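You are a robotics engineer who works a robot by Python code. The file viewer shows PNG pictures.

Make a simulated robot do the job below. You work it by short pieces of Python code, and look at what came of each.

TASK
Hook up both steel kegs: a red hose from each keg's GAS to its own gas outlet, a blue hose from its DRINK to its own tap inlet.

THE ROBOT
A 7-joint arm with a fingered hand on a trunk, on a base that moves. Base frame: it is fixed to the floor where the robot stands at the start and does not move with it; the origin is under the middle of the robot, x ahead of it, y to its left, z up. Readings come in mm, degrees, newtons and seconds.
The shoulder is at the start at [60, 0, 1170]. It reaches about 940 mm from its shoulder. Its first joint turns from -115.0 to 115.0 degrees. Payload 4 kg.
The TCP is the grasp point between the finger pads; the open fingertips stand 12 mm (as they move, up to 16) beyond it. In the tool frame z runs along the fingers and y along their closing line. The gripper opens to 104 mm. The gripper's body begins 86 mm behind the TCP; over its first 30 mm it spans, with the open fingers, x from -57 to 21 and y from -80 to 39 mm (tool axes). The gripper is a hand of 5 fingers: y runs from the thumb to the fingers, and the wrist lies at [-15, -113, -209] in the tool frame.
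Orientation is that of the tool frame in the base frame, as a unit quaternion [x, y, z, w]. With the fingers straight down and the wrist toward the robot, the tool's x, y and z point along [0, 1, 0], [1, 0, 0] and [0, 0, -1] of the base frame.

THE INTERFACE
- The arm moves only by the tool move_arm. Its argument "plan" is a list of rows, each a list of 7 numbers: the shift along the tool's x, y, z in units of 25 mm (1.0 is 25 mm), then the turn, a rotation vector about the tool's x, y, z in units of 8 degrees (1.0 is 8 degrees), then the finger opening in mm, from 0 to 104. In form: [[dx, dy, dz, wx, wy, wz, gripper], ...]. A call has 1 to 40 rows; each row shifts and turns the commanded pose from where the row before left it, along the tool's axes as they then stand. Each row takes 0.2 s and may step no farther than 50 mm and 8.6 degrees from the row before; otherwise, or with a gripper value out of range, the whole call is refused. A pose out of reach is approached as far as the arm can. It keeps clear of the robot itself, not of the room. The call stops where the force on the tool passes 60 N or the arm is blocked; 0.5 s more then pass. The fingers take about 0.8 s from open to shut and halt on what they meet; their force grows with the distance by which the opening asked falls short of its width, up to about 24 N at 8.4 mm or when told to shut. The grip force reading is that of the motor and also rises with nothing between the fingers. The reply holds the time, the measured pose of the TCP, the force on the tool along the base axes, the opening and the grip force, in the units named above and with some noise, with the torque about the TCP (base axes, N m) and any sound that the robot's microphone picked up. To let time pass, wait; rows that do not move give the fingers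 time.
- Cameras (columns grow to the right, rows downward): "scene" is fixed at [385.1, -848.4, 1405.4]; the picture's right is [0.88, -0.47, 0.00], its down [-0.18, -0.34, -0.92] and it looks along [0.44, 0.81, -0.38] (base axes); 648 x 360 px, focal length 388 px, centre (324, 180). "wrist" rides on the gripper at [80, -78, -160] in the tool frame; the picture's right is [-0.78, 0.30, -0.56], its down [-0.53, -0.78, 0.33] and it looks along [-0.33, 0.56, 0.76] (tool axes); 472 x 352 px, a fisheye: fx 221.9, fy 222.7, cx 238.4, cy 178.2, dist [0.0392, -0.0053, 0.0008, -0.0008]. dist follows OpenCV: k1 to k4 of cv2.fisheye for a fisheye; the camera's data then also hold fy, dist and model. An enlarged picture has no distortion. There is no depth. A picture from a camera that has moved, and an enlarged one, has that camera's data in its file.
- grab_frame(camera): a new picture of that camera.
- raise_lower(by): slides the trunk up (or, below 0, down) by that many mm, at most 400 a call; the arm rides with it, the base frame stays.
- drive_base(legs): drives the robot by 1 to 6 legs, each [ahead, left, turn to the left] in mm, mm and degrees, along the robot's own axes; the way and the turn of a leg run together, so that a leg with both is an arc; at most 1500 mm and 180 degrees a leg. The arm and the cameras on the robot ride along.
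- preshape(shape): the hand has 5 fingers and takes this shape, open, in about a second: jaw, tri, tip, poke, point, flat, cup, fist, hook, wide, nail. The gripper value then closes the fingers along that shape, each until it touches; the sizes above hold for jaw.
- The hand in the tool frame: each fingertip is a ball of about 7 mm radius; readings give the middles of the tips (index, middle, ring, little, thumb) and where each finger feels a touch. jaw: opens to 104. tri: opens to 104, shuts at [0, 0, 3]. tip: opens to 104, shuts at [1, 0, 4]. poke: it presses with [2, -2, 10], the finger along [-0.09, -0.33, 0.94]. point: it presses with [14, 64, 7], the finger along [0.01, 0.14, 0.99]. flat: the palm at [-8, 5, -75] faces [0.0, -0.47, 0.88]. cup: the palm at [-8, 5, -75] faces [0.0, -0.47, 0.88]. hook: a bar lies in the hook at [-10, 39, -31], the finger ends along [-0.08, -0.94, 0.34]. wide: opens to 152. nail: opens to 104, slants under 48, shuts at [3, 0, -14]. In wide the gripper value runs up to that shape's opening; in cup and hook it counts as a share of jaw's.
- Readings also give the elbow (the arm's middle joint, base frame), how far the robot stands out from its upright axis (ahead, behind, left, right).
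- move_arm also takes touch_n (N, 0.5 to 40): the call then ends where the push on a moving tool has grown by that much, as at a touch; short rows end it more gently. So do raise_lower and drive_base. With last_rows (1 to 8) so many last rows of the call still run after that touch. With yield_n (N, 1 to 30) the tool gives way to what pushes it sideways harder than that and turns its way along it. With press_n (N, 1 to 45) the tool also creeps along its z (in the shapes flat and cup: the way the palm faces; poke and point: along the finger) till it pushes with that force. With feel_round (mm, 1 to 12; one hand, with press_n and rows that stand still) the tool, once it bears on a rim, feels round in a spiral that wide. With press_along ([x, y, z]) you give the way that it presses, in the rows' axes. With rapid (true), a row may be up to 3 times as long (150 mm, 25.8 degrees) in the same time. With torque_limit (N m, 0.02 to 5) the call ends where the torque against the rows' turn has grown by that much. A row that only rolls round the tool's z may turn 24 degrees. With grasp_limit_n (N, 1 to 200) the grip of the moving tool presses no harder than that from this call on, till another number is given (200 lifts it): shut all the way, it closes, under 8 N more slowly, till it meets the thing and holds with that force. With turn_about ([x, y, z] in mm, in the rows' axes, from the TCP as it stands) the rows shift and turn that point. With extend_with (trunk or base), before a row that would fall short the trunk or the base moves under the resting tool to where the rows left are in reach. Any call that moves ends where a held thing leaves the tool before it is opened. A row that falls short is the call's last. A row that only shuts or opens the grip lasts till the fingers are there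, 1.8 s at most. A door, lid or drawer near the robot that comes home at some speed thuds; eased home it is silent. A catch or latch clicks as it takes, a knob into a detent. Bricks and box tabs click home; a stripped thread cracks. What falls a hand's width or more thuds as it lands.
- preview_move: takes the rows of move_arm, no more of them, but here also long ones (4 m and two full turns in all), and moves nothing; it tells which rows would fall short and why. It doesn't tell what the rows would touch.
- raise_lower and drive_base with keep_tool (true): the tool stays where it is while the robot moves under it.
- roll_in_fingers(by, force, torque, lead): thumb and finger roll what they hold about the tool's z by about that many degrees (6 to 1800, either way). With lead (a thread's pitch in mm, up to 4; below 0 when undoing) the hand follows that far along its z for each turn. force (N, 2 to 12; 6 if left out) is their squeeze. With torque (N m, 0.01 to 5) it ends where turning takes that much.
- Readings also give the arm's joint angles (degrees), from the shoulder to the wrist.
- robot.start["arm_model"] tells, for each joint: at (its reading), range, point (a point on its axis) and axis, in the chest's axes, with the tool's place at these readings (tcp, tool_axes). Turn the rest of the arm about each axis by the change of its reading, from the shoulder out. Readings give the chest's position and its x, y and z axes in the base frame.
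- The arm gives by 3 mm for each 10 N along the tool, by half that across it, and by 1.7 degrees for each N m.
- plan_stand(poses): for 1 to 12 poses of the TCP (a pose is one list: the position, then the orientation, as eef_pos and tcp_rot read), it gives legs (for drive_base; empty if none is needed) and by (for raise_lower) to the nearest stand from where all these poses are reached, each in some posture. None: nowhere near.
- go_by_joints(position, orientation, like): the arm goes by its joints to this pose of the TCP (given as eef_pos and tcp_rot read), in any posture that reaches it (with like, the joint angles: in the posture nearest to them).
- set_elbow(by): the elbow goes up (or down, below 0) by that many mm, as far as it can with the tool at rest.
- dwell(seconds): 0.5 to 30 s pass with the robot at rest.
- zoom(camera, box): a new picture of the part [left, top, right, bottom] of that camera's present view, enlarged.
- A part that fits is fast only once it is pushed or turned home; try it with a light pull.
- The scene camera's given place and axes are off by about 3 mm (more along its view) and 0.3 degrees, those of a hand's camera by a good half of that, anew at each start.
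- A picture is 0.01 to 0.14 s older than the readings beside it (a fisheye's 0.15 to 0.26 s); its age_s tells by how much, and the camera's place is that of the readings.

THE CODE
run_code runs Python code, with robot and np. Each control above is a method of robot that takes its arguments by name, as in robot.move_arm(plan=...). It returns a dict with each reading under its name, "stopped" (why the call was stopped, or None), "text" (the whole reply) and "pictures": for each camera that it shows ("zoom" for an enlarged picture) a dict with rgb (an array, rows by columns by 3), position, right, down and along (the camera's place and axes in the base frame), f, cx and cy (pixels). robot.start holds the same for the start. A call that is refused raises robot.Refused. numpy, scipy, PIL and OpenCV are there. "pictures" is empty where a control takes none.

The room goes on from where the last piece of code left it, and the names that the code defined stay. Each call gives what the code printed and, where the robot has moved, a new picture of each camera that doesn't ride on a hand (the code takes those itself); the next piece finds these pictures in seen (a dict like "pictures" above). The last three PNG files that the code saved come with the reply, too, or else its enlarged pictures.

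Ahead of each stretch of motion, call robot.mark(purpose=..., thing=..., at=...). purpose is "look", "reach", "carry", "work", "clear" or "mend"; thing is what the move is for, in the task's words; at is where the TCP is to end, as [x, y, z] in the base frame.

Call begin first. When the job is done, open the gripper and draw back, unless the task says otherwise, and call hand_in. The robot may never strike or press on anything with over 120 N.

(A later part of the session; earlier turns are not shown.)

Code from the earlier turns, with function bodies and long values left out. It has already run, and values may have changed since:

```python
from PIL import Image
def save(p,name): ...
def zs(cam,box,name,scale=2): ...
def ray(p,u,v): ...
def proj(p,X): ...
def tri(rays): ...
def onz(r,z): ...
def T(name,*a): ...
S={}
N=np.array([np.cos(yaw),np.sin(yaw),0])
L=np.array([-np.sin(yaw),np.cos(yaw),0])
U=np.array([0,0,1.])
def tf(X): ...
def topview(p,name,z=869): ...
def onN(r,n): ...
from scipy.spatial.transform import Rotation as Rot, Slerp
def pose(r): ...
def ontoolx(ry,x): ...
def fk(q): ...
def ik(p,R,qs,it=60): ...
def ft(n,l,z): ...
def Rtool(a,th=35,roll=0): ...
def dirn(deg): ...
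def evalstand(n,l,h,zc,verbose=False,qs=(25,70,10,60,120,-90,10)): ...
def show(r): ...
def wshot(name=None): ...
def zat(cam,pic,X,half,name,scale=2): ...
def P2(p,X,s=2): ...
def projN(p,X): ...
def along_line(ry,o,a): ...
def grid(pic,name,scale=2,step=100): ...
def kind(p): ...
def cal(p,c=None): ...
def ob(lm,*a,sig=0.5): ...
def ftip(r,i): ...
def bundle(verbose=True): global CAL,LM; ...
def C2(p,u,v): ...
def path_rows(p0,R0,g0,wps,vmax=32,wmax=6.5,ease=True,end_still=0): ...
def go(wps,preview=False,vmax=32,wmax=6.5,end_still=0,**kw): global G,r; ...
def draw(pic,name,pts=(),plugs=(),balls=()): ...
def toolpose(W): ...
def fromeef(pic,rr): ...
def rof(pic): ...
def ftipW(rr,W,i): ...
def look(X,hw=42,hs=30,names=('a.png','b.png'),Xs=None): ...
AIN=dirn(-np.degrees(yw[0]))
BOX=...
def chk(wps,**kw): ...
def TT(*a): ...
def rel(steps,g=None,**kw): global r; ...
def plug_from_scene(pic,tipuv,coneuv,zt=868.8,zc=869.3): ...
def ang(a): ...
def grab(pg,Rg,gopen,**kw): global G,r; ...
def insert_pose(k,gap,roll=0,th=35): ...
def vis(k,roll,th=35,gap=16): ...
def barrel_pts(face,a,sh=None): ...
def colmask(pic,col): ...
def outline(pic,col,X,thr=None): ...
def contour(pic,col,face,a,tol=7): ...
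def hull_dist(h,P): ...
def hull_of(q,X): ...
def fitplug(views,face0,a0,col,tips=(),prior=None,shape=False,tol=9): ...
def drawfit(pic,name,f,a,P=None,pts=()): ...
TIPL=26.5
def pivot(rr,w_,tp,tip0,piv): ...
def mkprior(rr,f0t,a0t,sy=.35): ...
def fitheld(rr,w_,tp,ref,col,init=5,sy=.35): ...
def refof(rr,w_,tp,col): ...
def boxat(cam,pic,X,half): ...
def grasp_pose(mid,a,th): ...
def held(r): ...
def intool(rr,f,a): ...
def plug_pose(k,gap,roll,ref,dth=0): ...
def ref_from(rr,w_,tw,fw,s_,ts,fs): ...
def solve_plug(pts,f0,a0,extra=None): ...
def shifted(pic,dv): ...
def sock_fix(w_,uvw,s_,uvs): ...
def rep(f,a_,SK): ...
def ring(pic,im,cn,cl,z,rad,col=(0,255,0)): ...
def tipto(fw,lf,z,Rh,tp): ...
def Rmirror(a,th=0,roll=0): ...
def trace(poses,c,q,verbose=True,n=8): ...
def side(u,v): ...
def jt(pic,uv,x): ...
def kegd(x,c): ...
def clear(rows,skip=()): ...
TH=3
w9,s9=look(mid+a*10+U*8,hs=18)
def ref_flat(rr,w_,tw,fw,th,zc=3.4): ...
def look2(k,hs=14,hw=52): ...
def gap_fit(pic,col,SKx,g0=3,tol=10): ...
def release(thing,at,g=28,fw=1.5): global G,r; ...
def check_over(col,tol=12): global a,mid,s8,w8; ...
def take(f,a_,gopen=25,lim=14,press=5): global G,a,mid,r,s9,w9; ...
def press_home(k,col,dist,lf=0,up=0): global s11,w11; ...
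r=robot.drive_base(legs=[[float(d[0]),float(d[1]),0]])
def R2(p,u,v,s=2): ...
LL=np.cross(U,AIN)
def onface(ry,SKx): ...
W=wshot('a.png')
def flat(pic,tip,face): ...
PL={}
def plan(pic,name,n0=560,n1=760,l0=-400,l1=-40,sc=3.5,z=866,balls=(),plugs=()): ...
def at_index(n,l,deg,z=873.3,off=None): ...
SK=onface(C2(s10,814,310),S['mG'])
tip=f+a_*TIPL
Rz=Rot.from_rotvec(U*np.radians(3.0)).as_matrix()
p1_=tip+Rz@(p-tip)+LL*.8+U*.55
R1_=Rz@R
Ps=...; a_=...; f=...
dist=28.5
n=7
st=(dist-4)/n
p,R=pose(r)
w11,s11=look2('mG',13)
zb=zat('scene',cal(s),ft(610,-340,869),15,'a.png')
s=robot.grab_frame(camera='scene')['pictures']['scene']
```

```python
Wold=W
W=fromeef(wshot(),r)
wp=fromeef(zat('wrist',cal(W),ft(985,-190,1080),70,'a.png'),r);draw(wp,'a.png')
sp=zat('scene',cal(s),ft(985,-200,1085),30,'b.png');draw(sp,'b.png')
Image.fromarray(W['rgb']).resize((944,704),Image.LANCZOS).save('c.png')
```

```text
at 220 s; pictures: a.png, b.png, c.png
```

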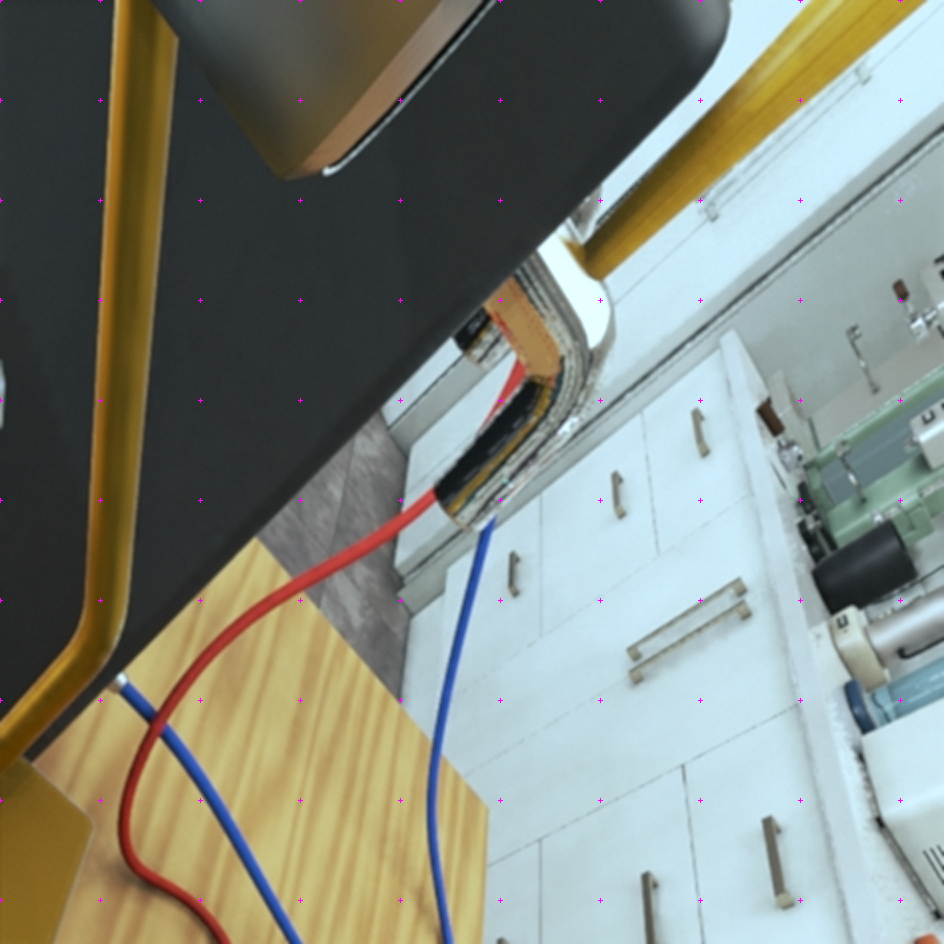

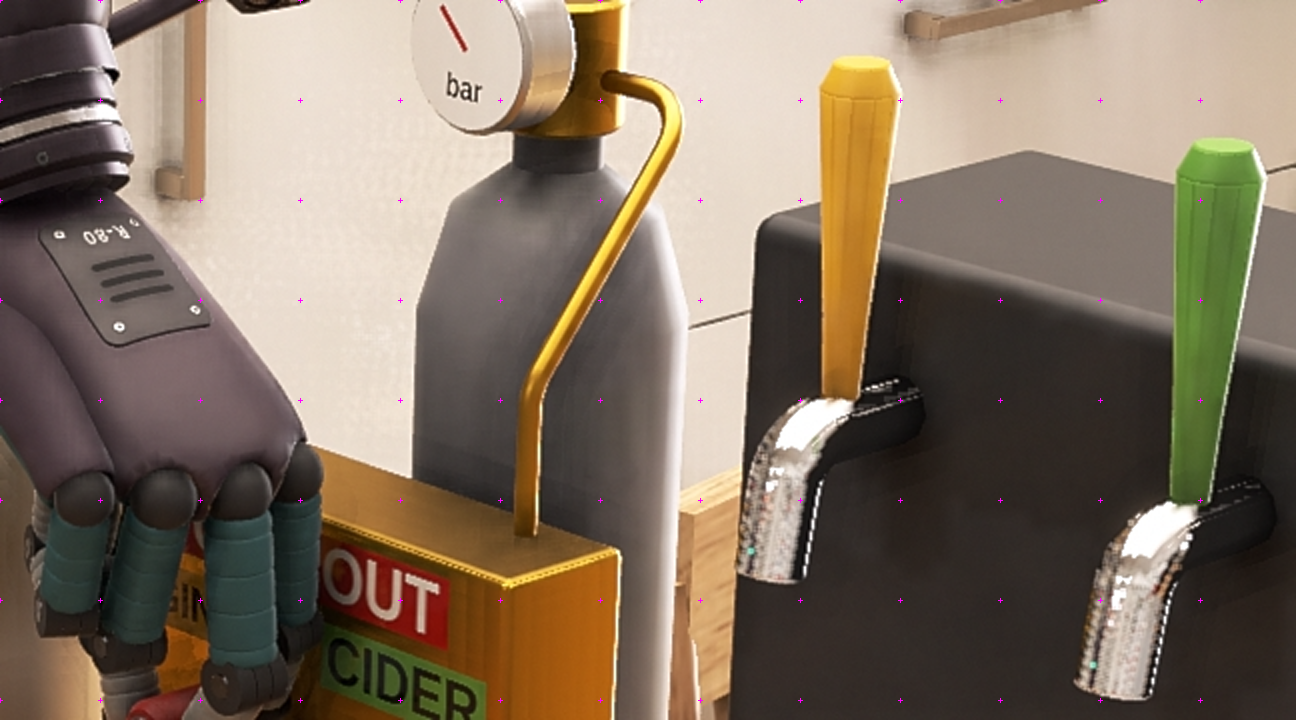

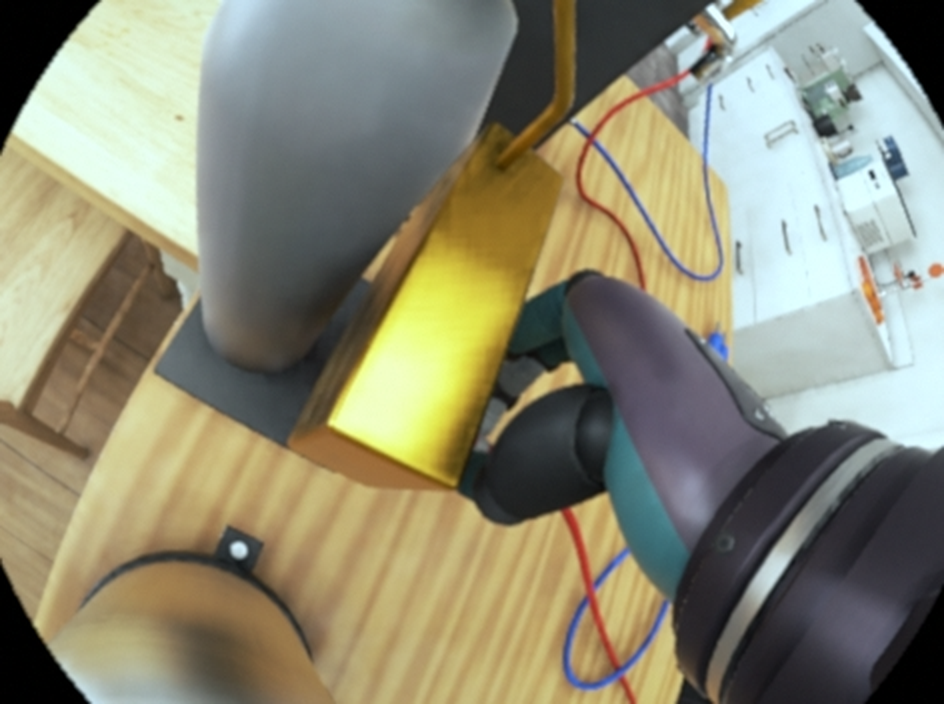

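```python
pts={}
for nm,a1,a2 in [('spout',(sp,771,574),(wp,460,513)),('pbend',(sp,531,392),(wp,102,635)),('pbase',(sp,526,533),(W,503,165)),('hbase',(sp,843,398),(wp,590,262)),('corner',(sp,768,224),(wp,712,45))]:
    X,e=TT(a1,a2);pts[nm]=X;print(nm,tf(X),e)
o1,d1=C2(wp,102,635);_,d2=C2(wp,148,0);nn=np.cross(d1,d2);o,d=C2(sp,673,115);pts['ptop']=o+d*((o1-o)@nn)/(d@nn);print('ptop',tf(pts['ptop']))
o,d=C2(sp,860,65);pts['htop']=o+d*((pts['hbase']-o)@L)/(d@L);print('htop',tf(pts['htop']))
# hand points from the scene picture: dorsal plate corners lie near known x; print rays in tool frame
p,R=pose(r)
for nm,uv,xs in [('idx knuckle top',(297,440),(8,12)),('mid knuckle top',(243,463),(-8,-10)),('plate lo front',(208,322),(-3,)),('plate lo rear',(118,345),(-28,)),('plate hi front',(140,215),(-3,)),('plate hi rear',(42,232),(-28,)),('cuff',(125,175),(0,10))]:
    o,d=C2(sp,*uv);o=R.T@(o-p);d=R.T@d
    print(nm,[(o+d*(x-o[0])/d[0]).round(0) for x in xs])
```

```text
spout [ 936.27 -282.81 1064.93] [1.31, 1.31]
pbend [1008.56 -141.75 1059.89] [0.4, 0.4]
pbase [1008.19 -142.02 1022.74] [0.68, 0.68]
hbase [ 957.37 -283.23 1101.59] [0.45, 0.45]
corner [ 980.66 -238.92 1126.99] [1.09, 1.09]
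ptop [1059.66 -139.18 1122.12]
htop [ 955.79 -283.23 1176.15]
idx knuckle top [array([  8.,  34., -92.]), array([ 12.,  29., -89.])]
mid knuckle top [array([ -8.,  32., -88.]), array([-10.,  34., -90.])]
plate lo front [array([  -3.,    8., -117.])]
plate lo rear [array([ -28.,    4., -114.])]
plate hi front [array([  -3.,  -21., -135.])]
plate hi rear [array([ -28.,  -29., -132.])]
cuff [array([   0.,  -32., -142.]), array([  10.,  -44., -136.])]
at 220 s; pictures: none, as the robot has not moved
```

```python
BOX['tapbox']=([977,-425,860],[1110,-235,1130])
BOX['tapG']=([927,-292,1064],[978,-274,1180])
BOX['gas']=([1020,-137,860],[1105,-53,1160]);BOX['pipe']=([1004,-146,1022],[1064,-136,1126])
PL['B1b']=flat(zb,(960,556),(833,385));PL['B1a']=flat(zb,(768,598),(628,432))
(mA,aA),(mB,aB)=PL['B1a'],PL['B1b'];yA=np.cross(aA,U)
tA=mA+aA*40.25;tB=mB+aB*40.25;print('B tip from A tip: along %.1f, back %.1f'%((tB-tA)@aA,-(tB-tA)@yA))
THB=np.array([0,-21.2,3.5])
XT=tB+yA*11.2+aA*.5;t_=tf(XT);print('thumb to A tip',np.linalg.norm(XT-tA))
pA,RA=at_index(t_[0],t_[1],ang(aA),off=THB)
p,R=pose(r)
wps=[(p-AIN*22+U*30,R,24),(ft(860,-75,1010),Rtool(dirn(-12),TH,4),25),(ft(745,-200,1000),Rtool(dirn(-55),TH),27),(pA+U*60+L*12+N*10,Rtool(dirn(ang(aA)+6),TH),28),(pA+U*22,RA,28)]
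chk(wps+[(pA,RA,28)])
```

```text
[ 622.96 -340.6   869.1 ] -104.1 27.5
[ 603.63 -333.56  869.1 ] -100.3 27.3
B tip from A tip: along 3.4, back 17.6
thumb to A tip 7.490904139336619
clearance [(('iPIP', 'manif'), 16), (('tMid', 'manif'), 16), (('tIP', 'manif'), 19), (('tIP', 'table'), 21), (('thumb', 'manif'), 23), (('cam', 'gas'), 30), (('palm', 'manif'), 31)] q [ 53.  71.  34.  65. 127. -90. -12.]
22 every row is in reach
at 220 s; pictures: scene
```

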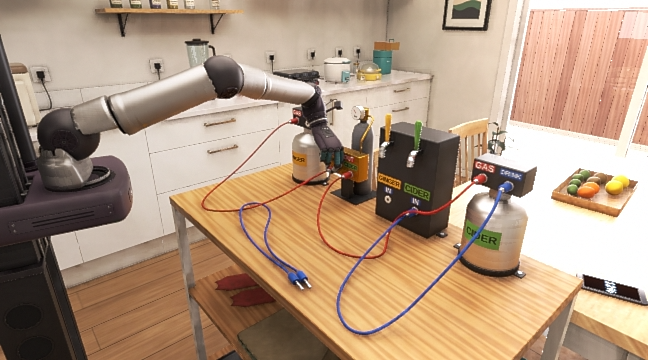

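```python
XT=tA-aA*4-yA*10.3;t_=tf(XT)
pA,RA=at_index(t_[0],t_[1],ang(aA),off=THB)
wps=[(p-AIN*22+U*30,R,24),(ft(860,-75,1010),Rtool(dirn(-12),TH,4),25),(ft(745,-200,1000),Rtool(dirn(-55),TH),27),(pA+U*60+L*12+N*10,Rtool(dirn(ang(aA)+6),TH),28),(pA+U*20,RA,28)]
release('red hose',p-AIN*22+U*30,g=24)
robot.mark(purpose='reach',thing='blue hose',at=list(pA))
go(wps,vmax=38,wmax=6.5,end_still=2);print(r['fingertips'])
w8,s8=look(mA+aA*25+U*5,hw=50,hs=24);draw(w8,'a.png',plugs=[PL['B1a'],PL['B1b']],balls=[ftip(r,i)-U*20 for i in (0,1,4)]);draw(s8,'b.png',plugs=[PL['B1a'],PL['B1b']],balls=[ftip(r,i) for i in (0,1,4)])
W=wshot('c.png')
```

```text
t 221.3 stop None tcp [957.51 -61.64 961.2 ] F [-0.3  0.1 -0.1] w 26.1 gf 0.1 q [7.7, 72.4, 47.8, 46.6, 103.8, -85.2, -67.9]
  > joints allow a turn about the tool's z of: [20.0, -100.0]
t 226.3 stop None tcp [ 585.79 -365.9   894.9 ] F [ 0.   0.5 -0.1] w 27.7 gf 0.0 q [51.8, 67.9, 32.8, 66.5, 130.3, -90.9, -12.5]
  > mean force: [-0.38, -0.06, -0.17]
  > joints allow a turn about the tool's z of: [210.0, -340.0]
  err [-0.69  1.2   1.6 ] [0.32 0.16 0.1 ]
[[8.0, 19.6, 3.8], [-9.2, 20.7, 4.5], [-25.2, -7.0, -55.2], [-36.1, -7.8, -61.6], [-0.3, -21.1, 3.2]]
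at 226 s; pictures: scene, a.png, b.png, c.png
```

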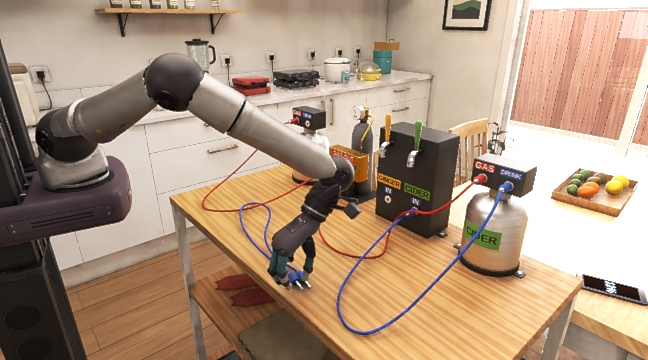

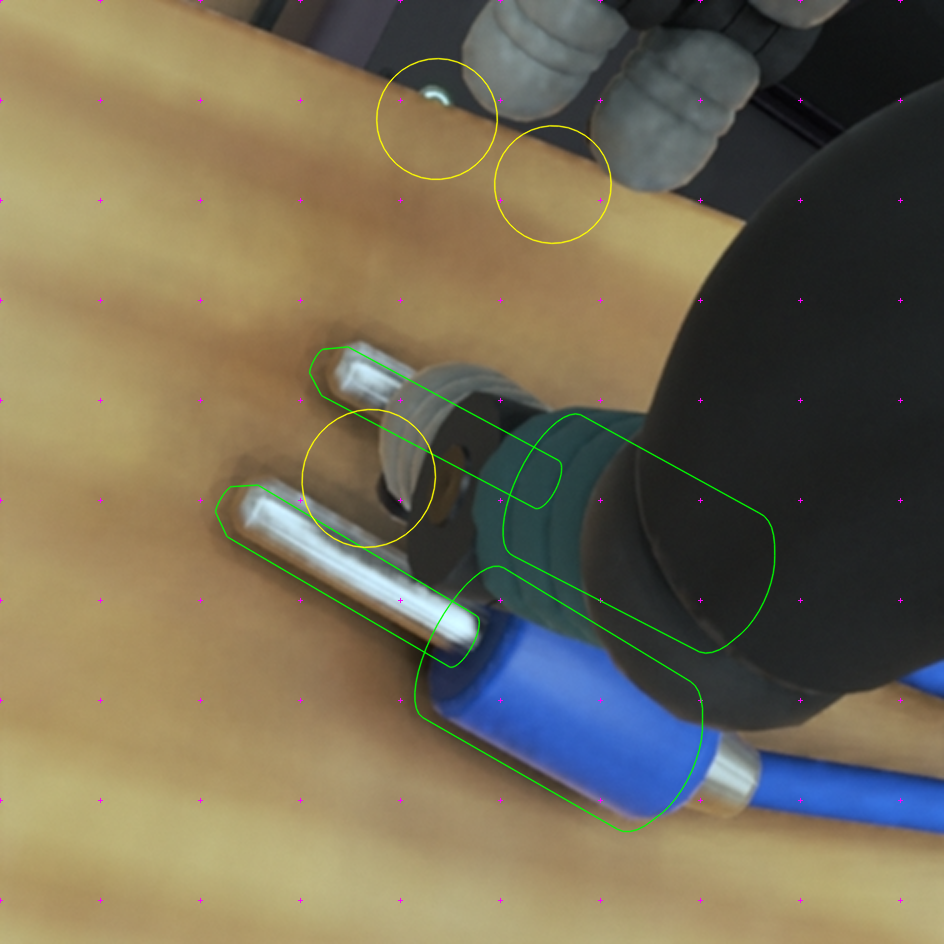

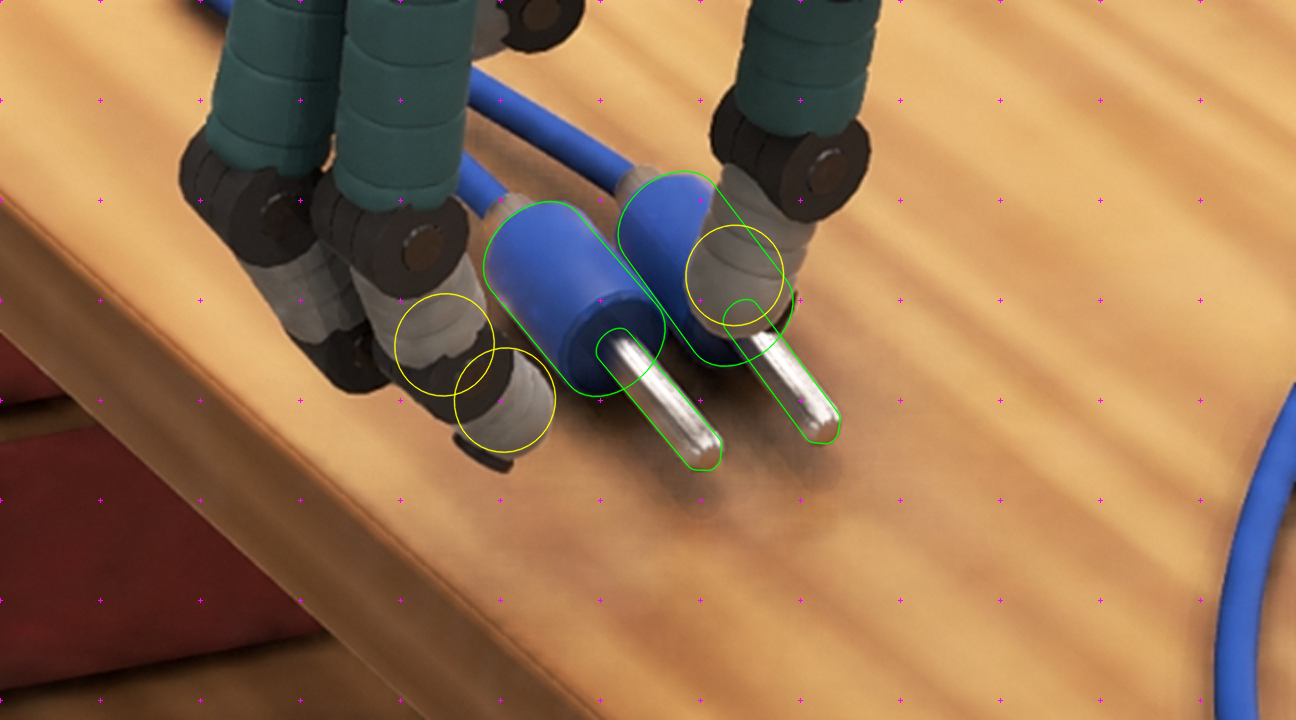

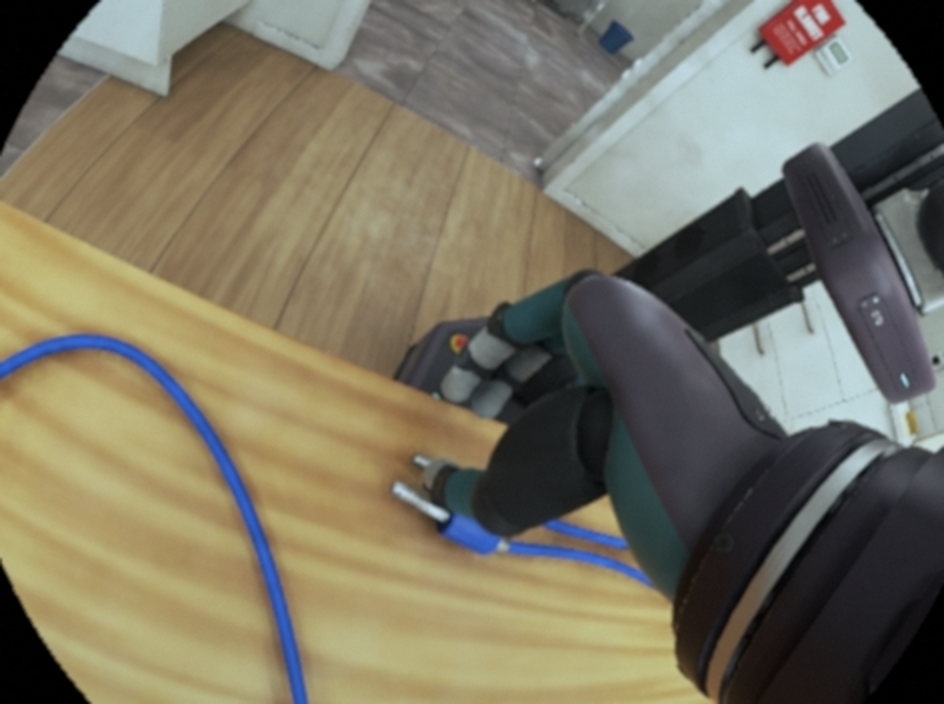

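```python
p,R=pose(r)
zc=869.1+1.4
tAw=onz(C2(w8,353,368),zc);tBw=onz(C2(w8,256,510),zc);print(tf(tAw),tf(tBw),(tBw-tAw)@aA,-(tBw-tAw)@yA)
XT=tAw-aA*4-yA*10.2;dv=XT-ftip(r,4);dv[2]=0;print(tf(dv))
pl=p+dv-U*20.2
pp=pl-yA*21-aA*7
robot.mark(purpose='work',thing='blue hose',at=list(pp))
go([(pl+U*12,R,28),(pl-yA*.5,R,28),(pl-yA*4,R,30),(pp,R,39)],vmax=7,end_still=2,touch_n=5);print(r['fingertips'])
w8,s8=look(mA+aA*25+U*5+N*15,hw=58,hs=26);draw(w8,'a.png',plugs=[PL['B1a']]);draw(s8,'b.png',plugs=[PL['B1a'],PL['B1b']],balls=[ftip(r,i) for i in (0,1,4)])
```

```text
[ 595.64 -373.47  870.5 ] [ 612.61 -380.43  870.5 ] 3.8343043616899974 17.94108387103631
[-0.19 -1.87  0.  ]
t 228.8 stop None tcp [ 606.62 -365.39  873.7 ] F [-0.1 -0.3  0.3] w 39.3 gf 0.1 q [48.9, 71.9, 32.6, 61.5, 130.0, -91.6, -12.2]
  > mean force: [-0.57, -0.17, 0.05]
  > joints allow a turn about the tool's z of: [210.0, -340.0]
  err [-0.89 -0.76 -1.  ] [0. 0. 0.]
[[8.9, 28.0, 3.7], [-8.9, 26.5, 4.2], [-25.2, -7.0, -55.2], [-36.1, -7.8, -61.6], [-0.2, -26.7, 3.2]]
at 229 s; pictures: scene, a.png, b.png
```

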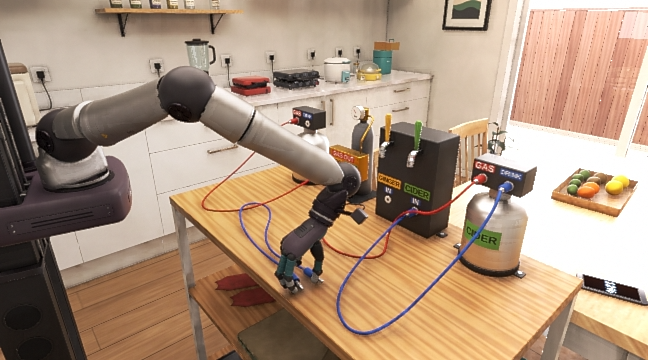

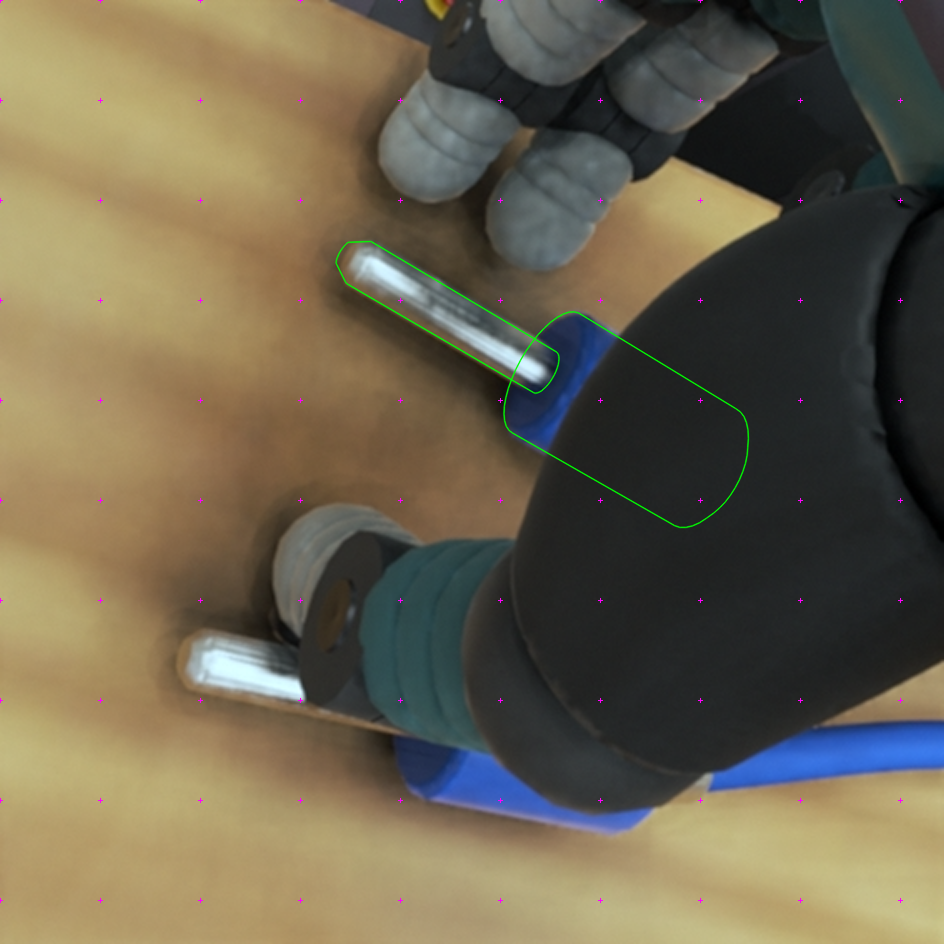

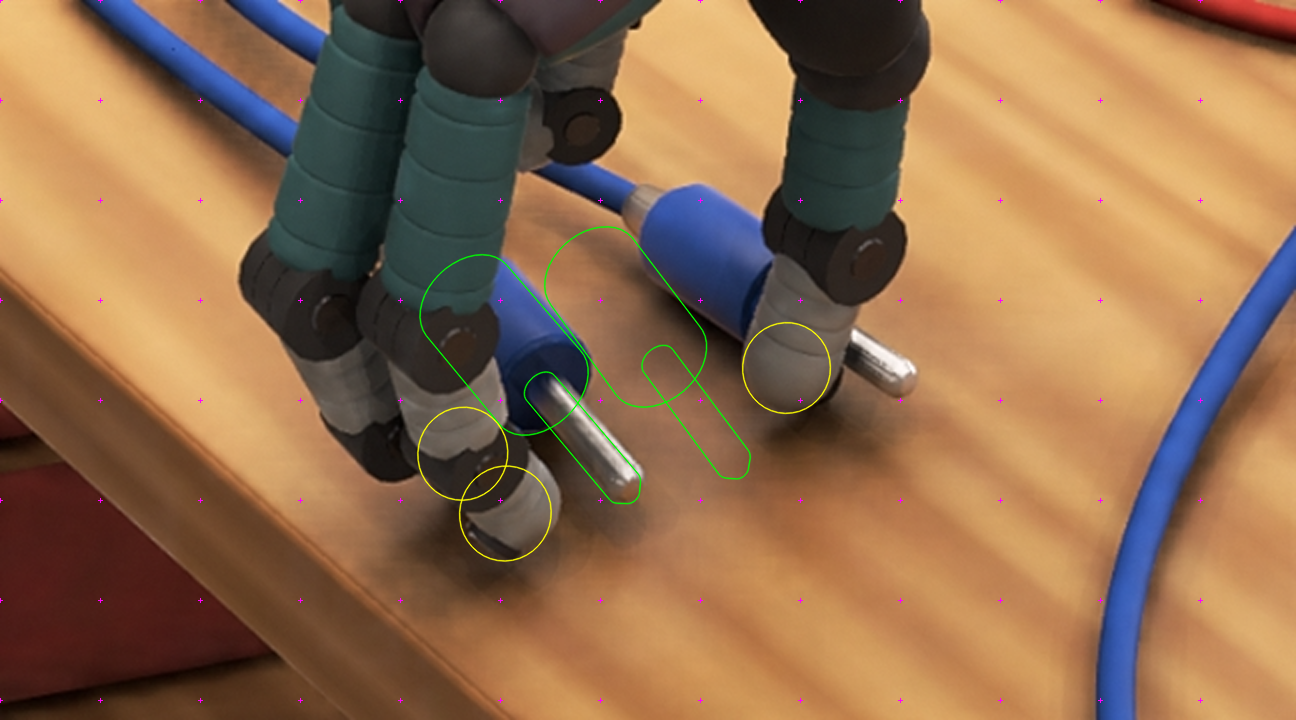

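```python
mB,aB=plug_from_scene(s8,(897,376),(634,203));mB=mB+aB*1.25
mA,aA=flat(w8,(366,264),(541,372));mA[2]=869;yA=np.cross(aA,U)
PL['B1a']=(mA,aA);PL['B1b']=(mB,aB)
for al in (20,10,0,-6.4,-12):
    X=mA+aA*al-yA*18.7;d=X-mB;print(al,'along B %.1f lateral %.1f'%(d@aB,d@np.cross(aB,U)))
draw(s8,'b.png',plugs=[PL['B1a'],PL['B1b']])
```

```text
mid [ 643.98 -340.21  869.  ] dir -86.9 len 63.4
[ 604.1  -334.08  869.1 ] -101.5 26.9
20 along B 14.5 lateral 26.4
10 along B 4.8 lateral 23.9
0 along B -4.8 lateral 21.4
-6.4 along B -11.0 lateral 19.8
-12 along B -16.4 lateral 18.4
at 229 s; pictures: b.png
```

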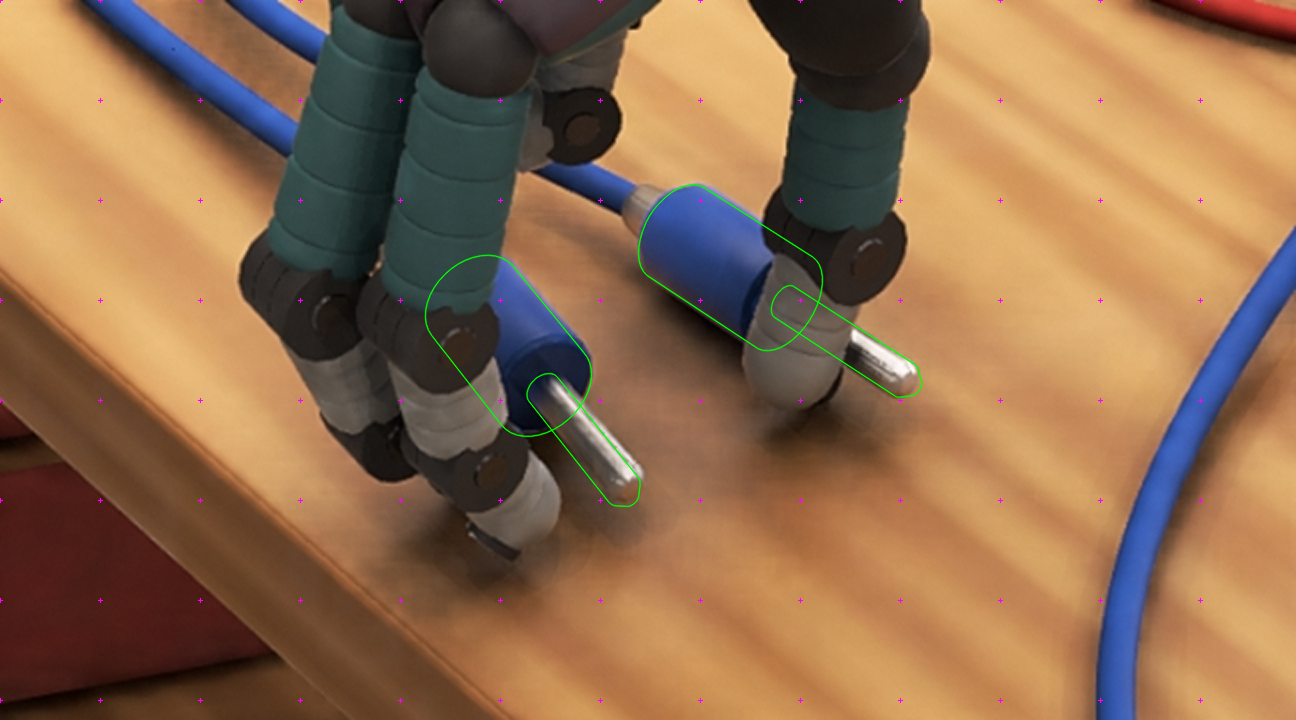

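```python
mid,a=mA.copy(),aA.copy()
p,R=pose(r);pg,Rg=grasp_pose(mid,a,TH);y=yA;pg2=pg.copy();pg2[2]=p[2]-.3
sh=(pg2-p)@y;print('shift',(pg2-p)@a,sh)
robot.mark(purpose='reach',thing='blue hose',at=list(pg))
go([(p+y*sh*.6-a*1,R,33),(p+y*sh-a*6,Rg,27),(pg2,Rg,26)],vmax=8,end_still=2,touch_n=5);print(r['fingertips'])
f,a_=check_over('b',8)
```

```text
shift -36.75183626430439 9.688459966372214
t 231.3 stop None tcp [ 604.73 -326.62  874.6 ] F [ 0.   0.  -0.7] w 29.0 gf 0.1 q [48.9, 68.9, 33.5, 69.6, 131.6, -89.1, -5.3]
  > mean force: [-0.81, -0.13, 0.02]
  > joints allow a turn about the tool's z of: [200.0, -350.0]
  err [0.3  0.83 1.2 ] [-0.16 -0.05 -0.15]
[[7.4, 21.3, 4.4], [-8.8, 20.3, 3.9], [-25.2, -7.0, -55.2], [-36.5, -8.5, -61.9], [-0.1, -21.6, 2.9]]
was [ 604.1  -334.08  869.  ] -101.5 now [ 603.4  -332.09  869.51] -100.4
at 231 s; pictures: scene, a.png, b.png
```

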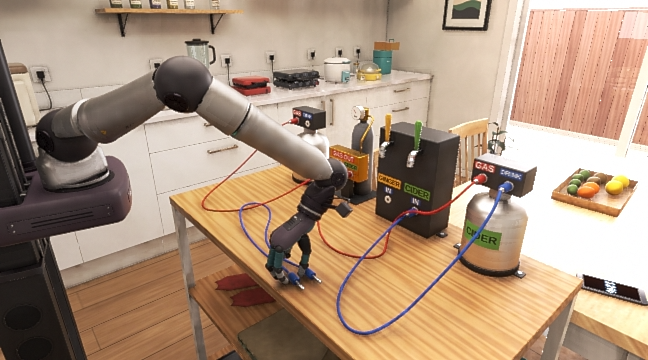

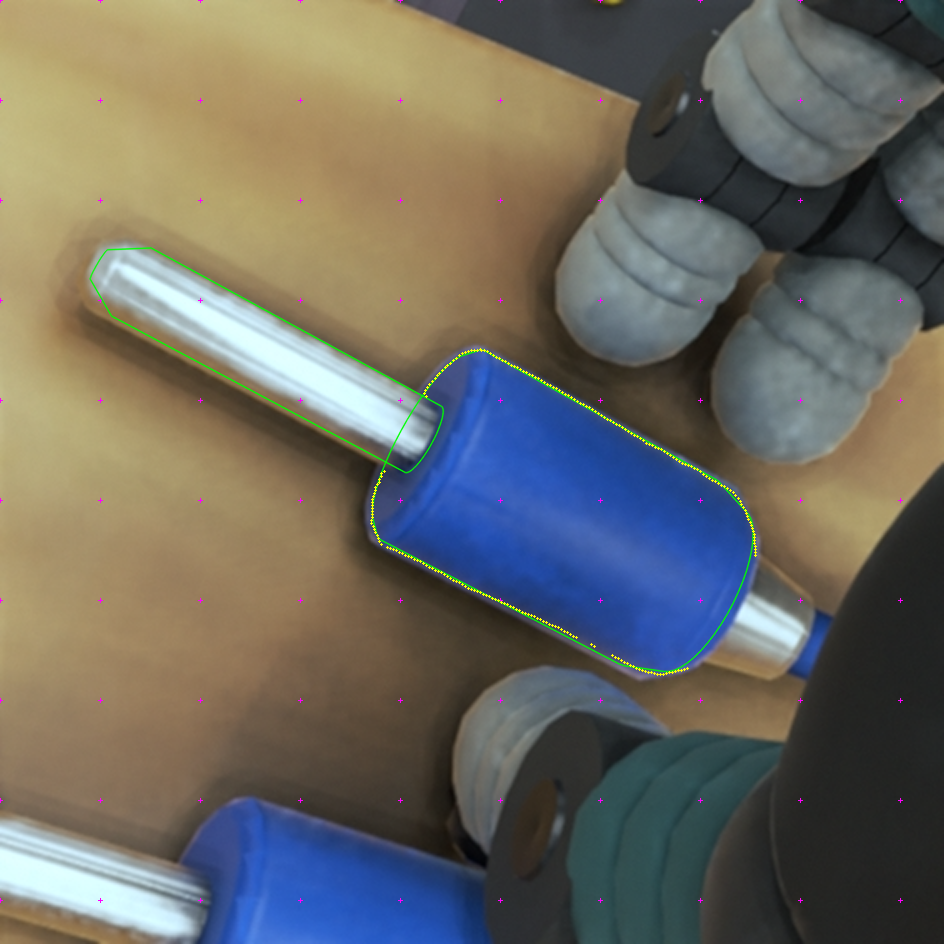

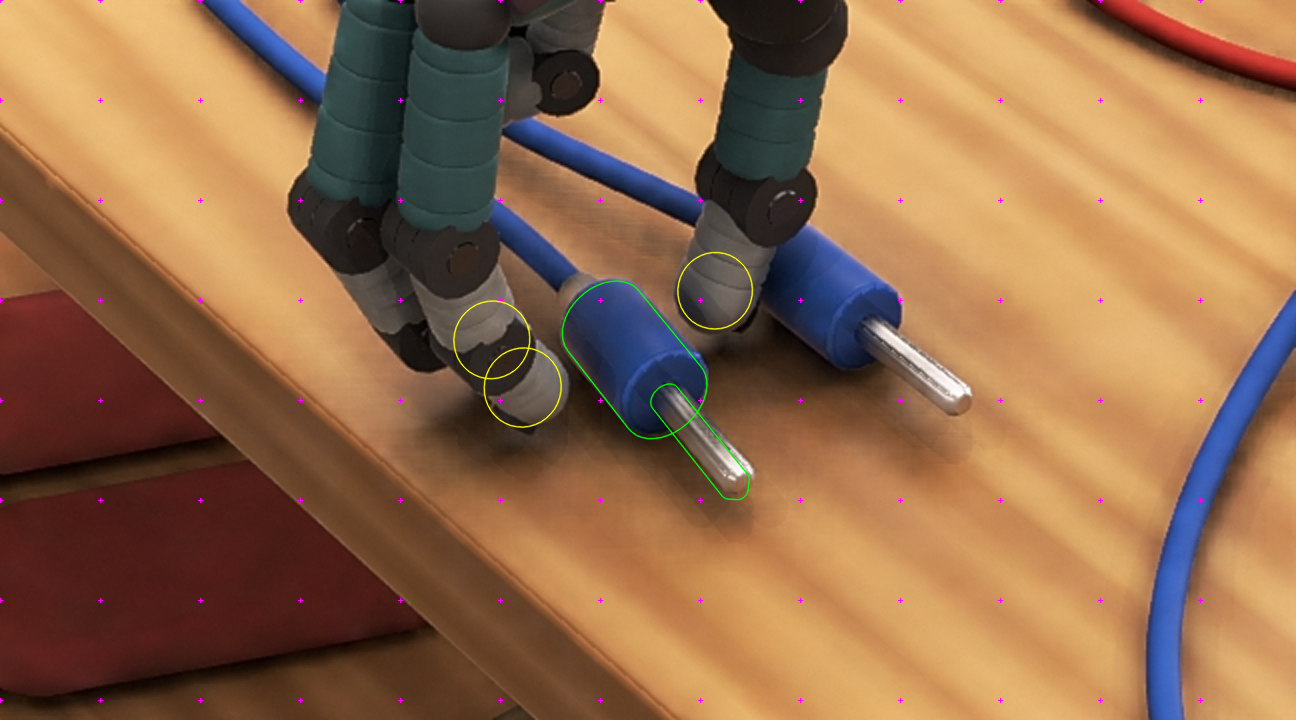

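```python
BACK=6.2
take(f,a_,gopen=26)
```

```text
t 232.6 stop stopped in row 1: the force on the tool changed by as much as was asked; the commanded pose now lies on the row's line, as far along as the tool got tcp [ 604.95 -326.97  871.2 ] F [ 0.1 -0.2  0.7] w 24.7 gf 8.1 q [48.8, 69.2, 33.4, 69.8, 131.2, -88.8, -5.6]
  > touch: [[8.6, 11.3, 3.3], [-8.6, 12.6, 6.0], -, -, [1.4, -5.5, 1.3]]
  > joints allow a turn about the tool's z of: [200.0, -350.0]
  > stopped in row 1: the force on the tool changed by as much as was asked; the commanded pose now lies on the row's line, as far along as the tool got
  err [ 1.38 -1.33  1.9 ] [-0.16  0.13 -0.45]
t 233.9 stop None tcp [ 605.1 -326.8  871.2] F [-0.3  0.8  5.7] w 18.7 gf 14.0 q [48.7, 69.3, 33.4, 69.6, 131.2, -88.9, -5.5]
  > mean force: [-0.75, 0.06, 6.07]
  > touch: [[6.3, 11.7, 4.6], [-9.4, 11.1, 5.3], -, -, [1.2, -7.2, 2.3]]
  > joints allow a turn about the tool's z of: [200.0, -350.0]
t 235.1 stop None tcp [ 604.12 -325.66  879.3 ] F [-0.5  1.   0.5] w 18.6 gf 10.2 q [48.9, 68.4, 33.7, 70.0, 131.5, -89.4, -5.6]
  > touch: [[7.7, 10.8, 3.3], [-6.9, 9.9, 3.3], -, -, [0.6, -7.4, 1.7]]
  > joints allow a turn about the tool's z of: [200.0, -350.0]
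[[8.5, 16.5, 3.3], [-8.8, 15.1, 2.7], [-25.3, -4.1, -65.6], [-37.2, -6.5, -70.1], [0.2, -12.3, 2.1]]
at 235 s; pictures: scene, a.png, b.png
```

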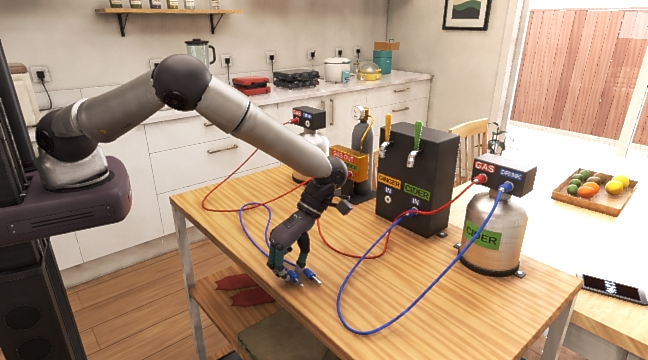

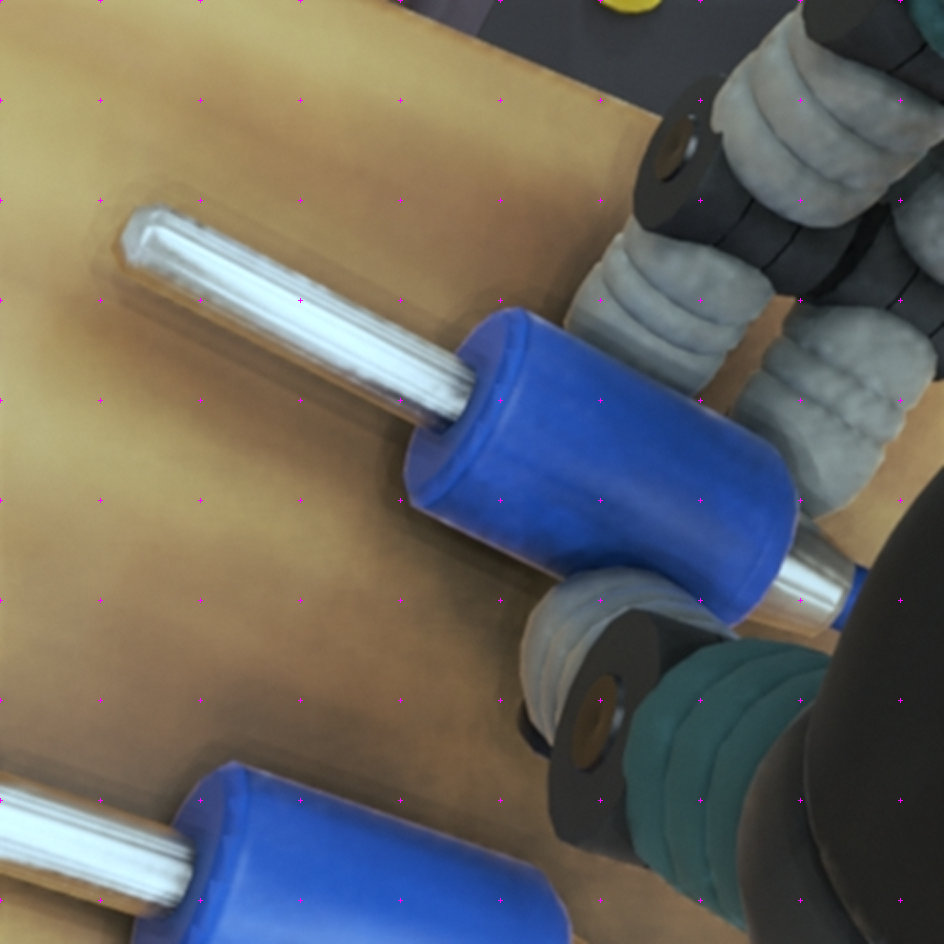

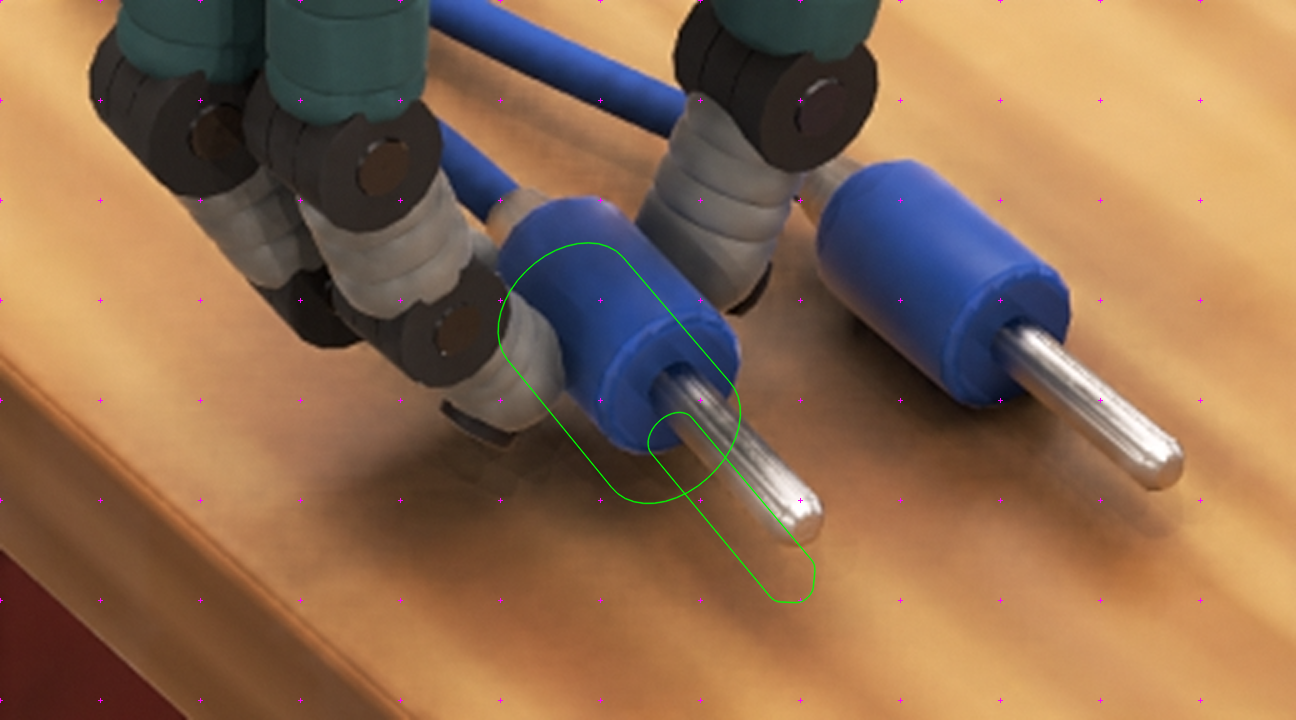

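```python
p,R=pose(r)
ref=ref_flat(r,w9,(150,242),(453,393),TH)
f,a_=solve_plug([(w9,150,242,26.5,2),(w9,453,393,0,3),(s9,797,515,26.5,6),(s9,673,386,0,6)],p+R@ref[0],R@ref[1]);print(R.T@(f-p),R.T@a_)
fT=R.T@(f-p);aT=R.T@a_;aT[2]=.02;aT/=np.linalg.norm(aT);ref=(np.array([fT[0],fT[1],3.]),aT)
roll=6
pi,Ri=plug_pose('gD',15,roll,ref,0);pi=pi-U*.5
wps=[(ft(615,-322,925),Rtool(dirn(-94),TH),0),(ft(715,-260,1010),Rtool(dirn(-70),TH),0),(ft(820,-120,1090),Rtool(dirn(-38),TH,3),0),(ft(872,30,1095),Rtool(dirn(-10),TH,6),0),(pi-AIN*8,Ri,0),(pi,Ri,0)]
chk(wps+[(pi+AIN*45,Ri,0)])
robot.mark(purpose='carry',thing='blue hose',at=list(pi+AIN*44))
go(wps,vmax=32,wmax=6,end_still=2);print(r['fingertips'])
SK=S['gD'];w10,s10=look2('gD',12);draw(w10,'a.png',pts=[SK]);draw(s10,'b.png',pts=[SK])
```

```text
tip [47.59  1.17  5.89] face [20.63  2.84  4.48] len 27.0
resid [-0.7  0.2 -1.   0.3 -2.8 -1.4 -2.5 -1.5]
[21.68  1.38  1.91] [ 1.   -0.06  0.06]
clearance [(('tMid', 'gHead'), 10), (('tIP', 'gHead'), 10), (('iPIP', 'gHead'), 11), (('thumb', 'gHead'), 25), (('knuck', 'gHead'), 27), (('palm', 'gHead'), 34), (('tIP', 'gKeg'), 40)] q [ -10.   66.   45.   35.  111. -100.  -66.]
23 every row is in reach
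t 240.6 stop None tcp [ 914.51   85.89 1076.  ] F [ 0.  -0.3  0.1] w 18.6 gf 10.3 q [-1.6, 59.5, 51.9, 54.7, 110.4, -98.7, -56.3]
  > mean force: [0.17, -0.03, -0.24]
  > touch: [[8.1, 10.8, 2.6], [-6.8, 9.6, 2.2], -, -, [0.8, -6.9, 2.2]]
  > joints allow a turn about the tool's z of: [30.0, -120.0]
  err [-1.4   1.21 -2.4 ] [-0.19 -0.01 -0.02]
[[7.8, 15.1, 2.3], [-8.8, 15.1, 2.7], [-25.3, -4.1, -65.6], [-37.2, -6.5, -70.1], [0.2, -12.3, 2.1]]
at 241 s; pictures: scene, a.png, b.png
```

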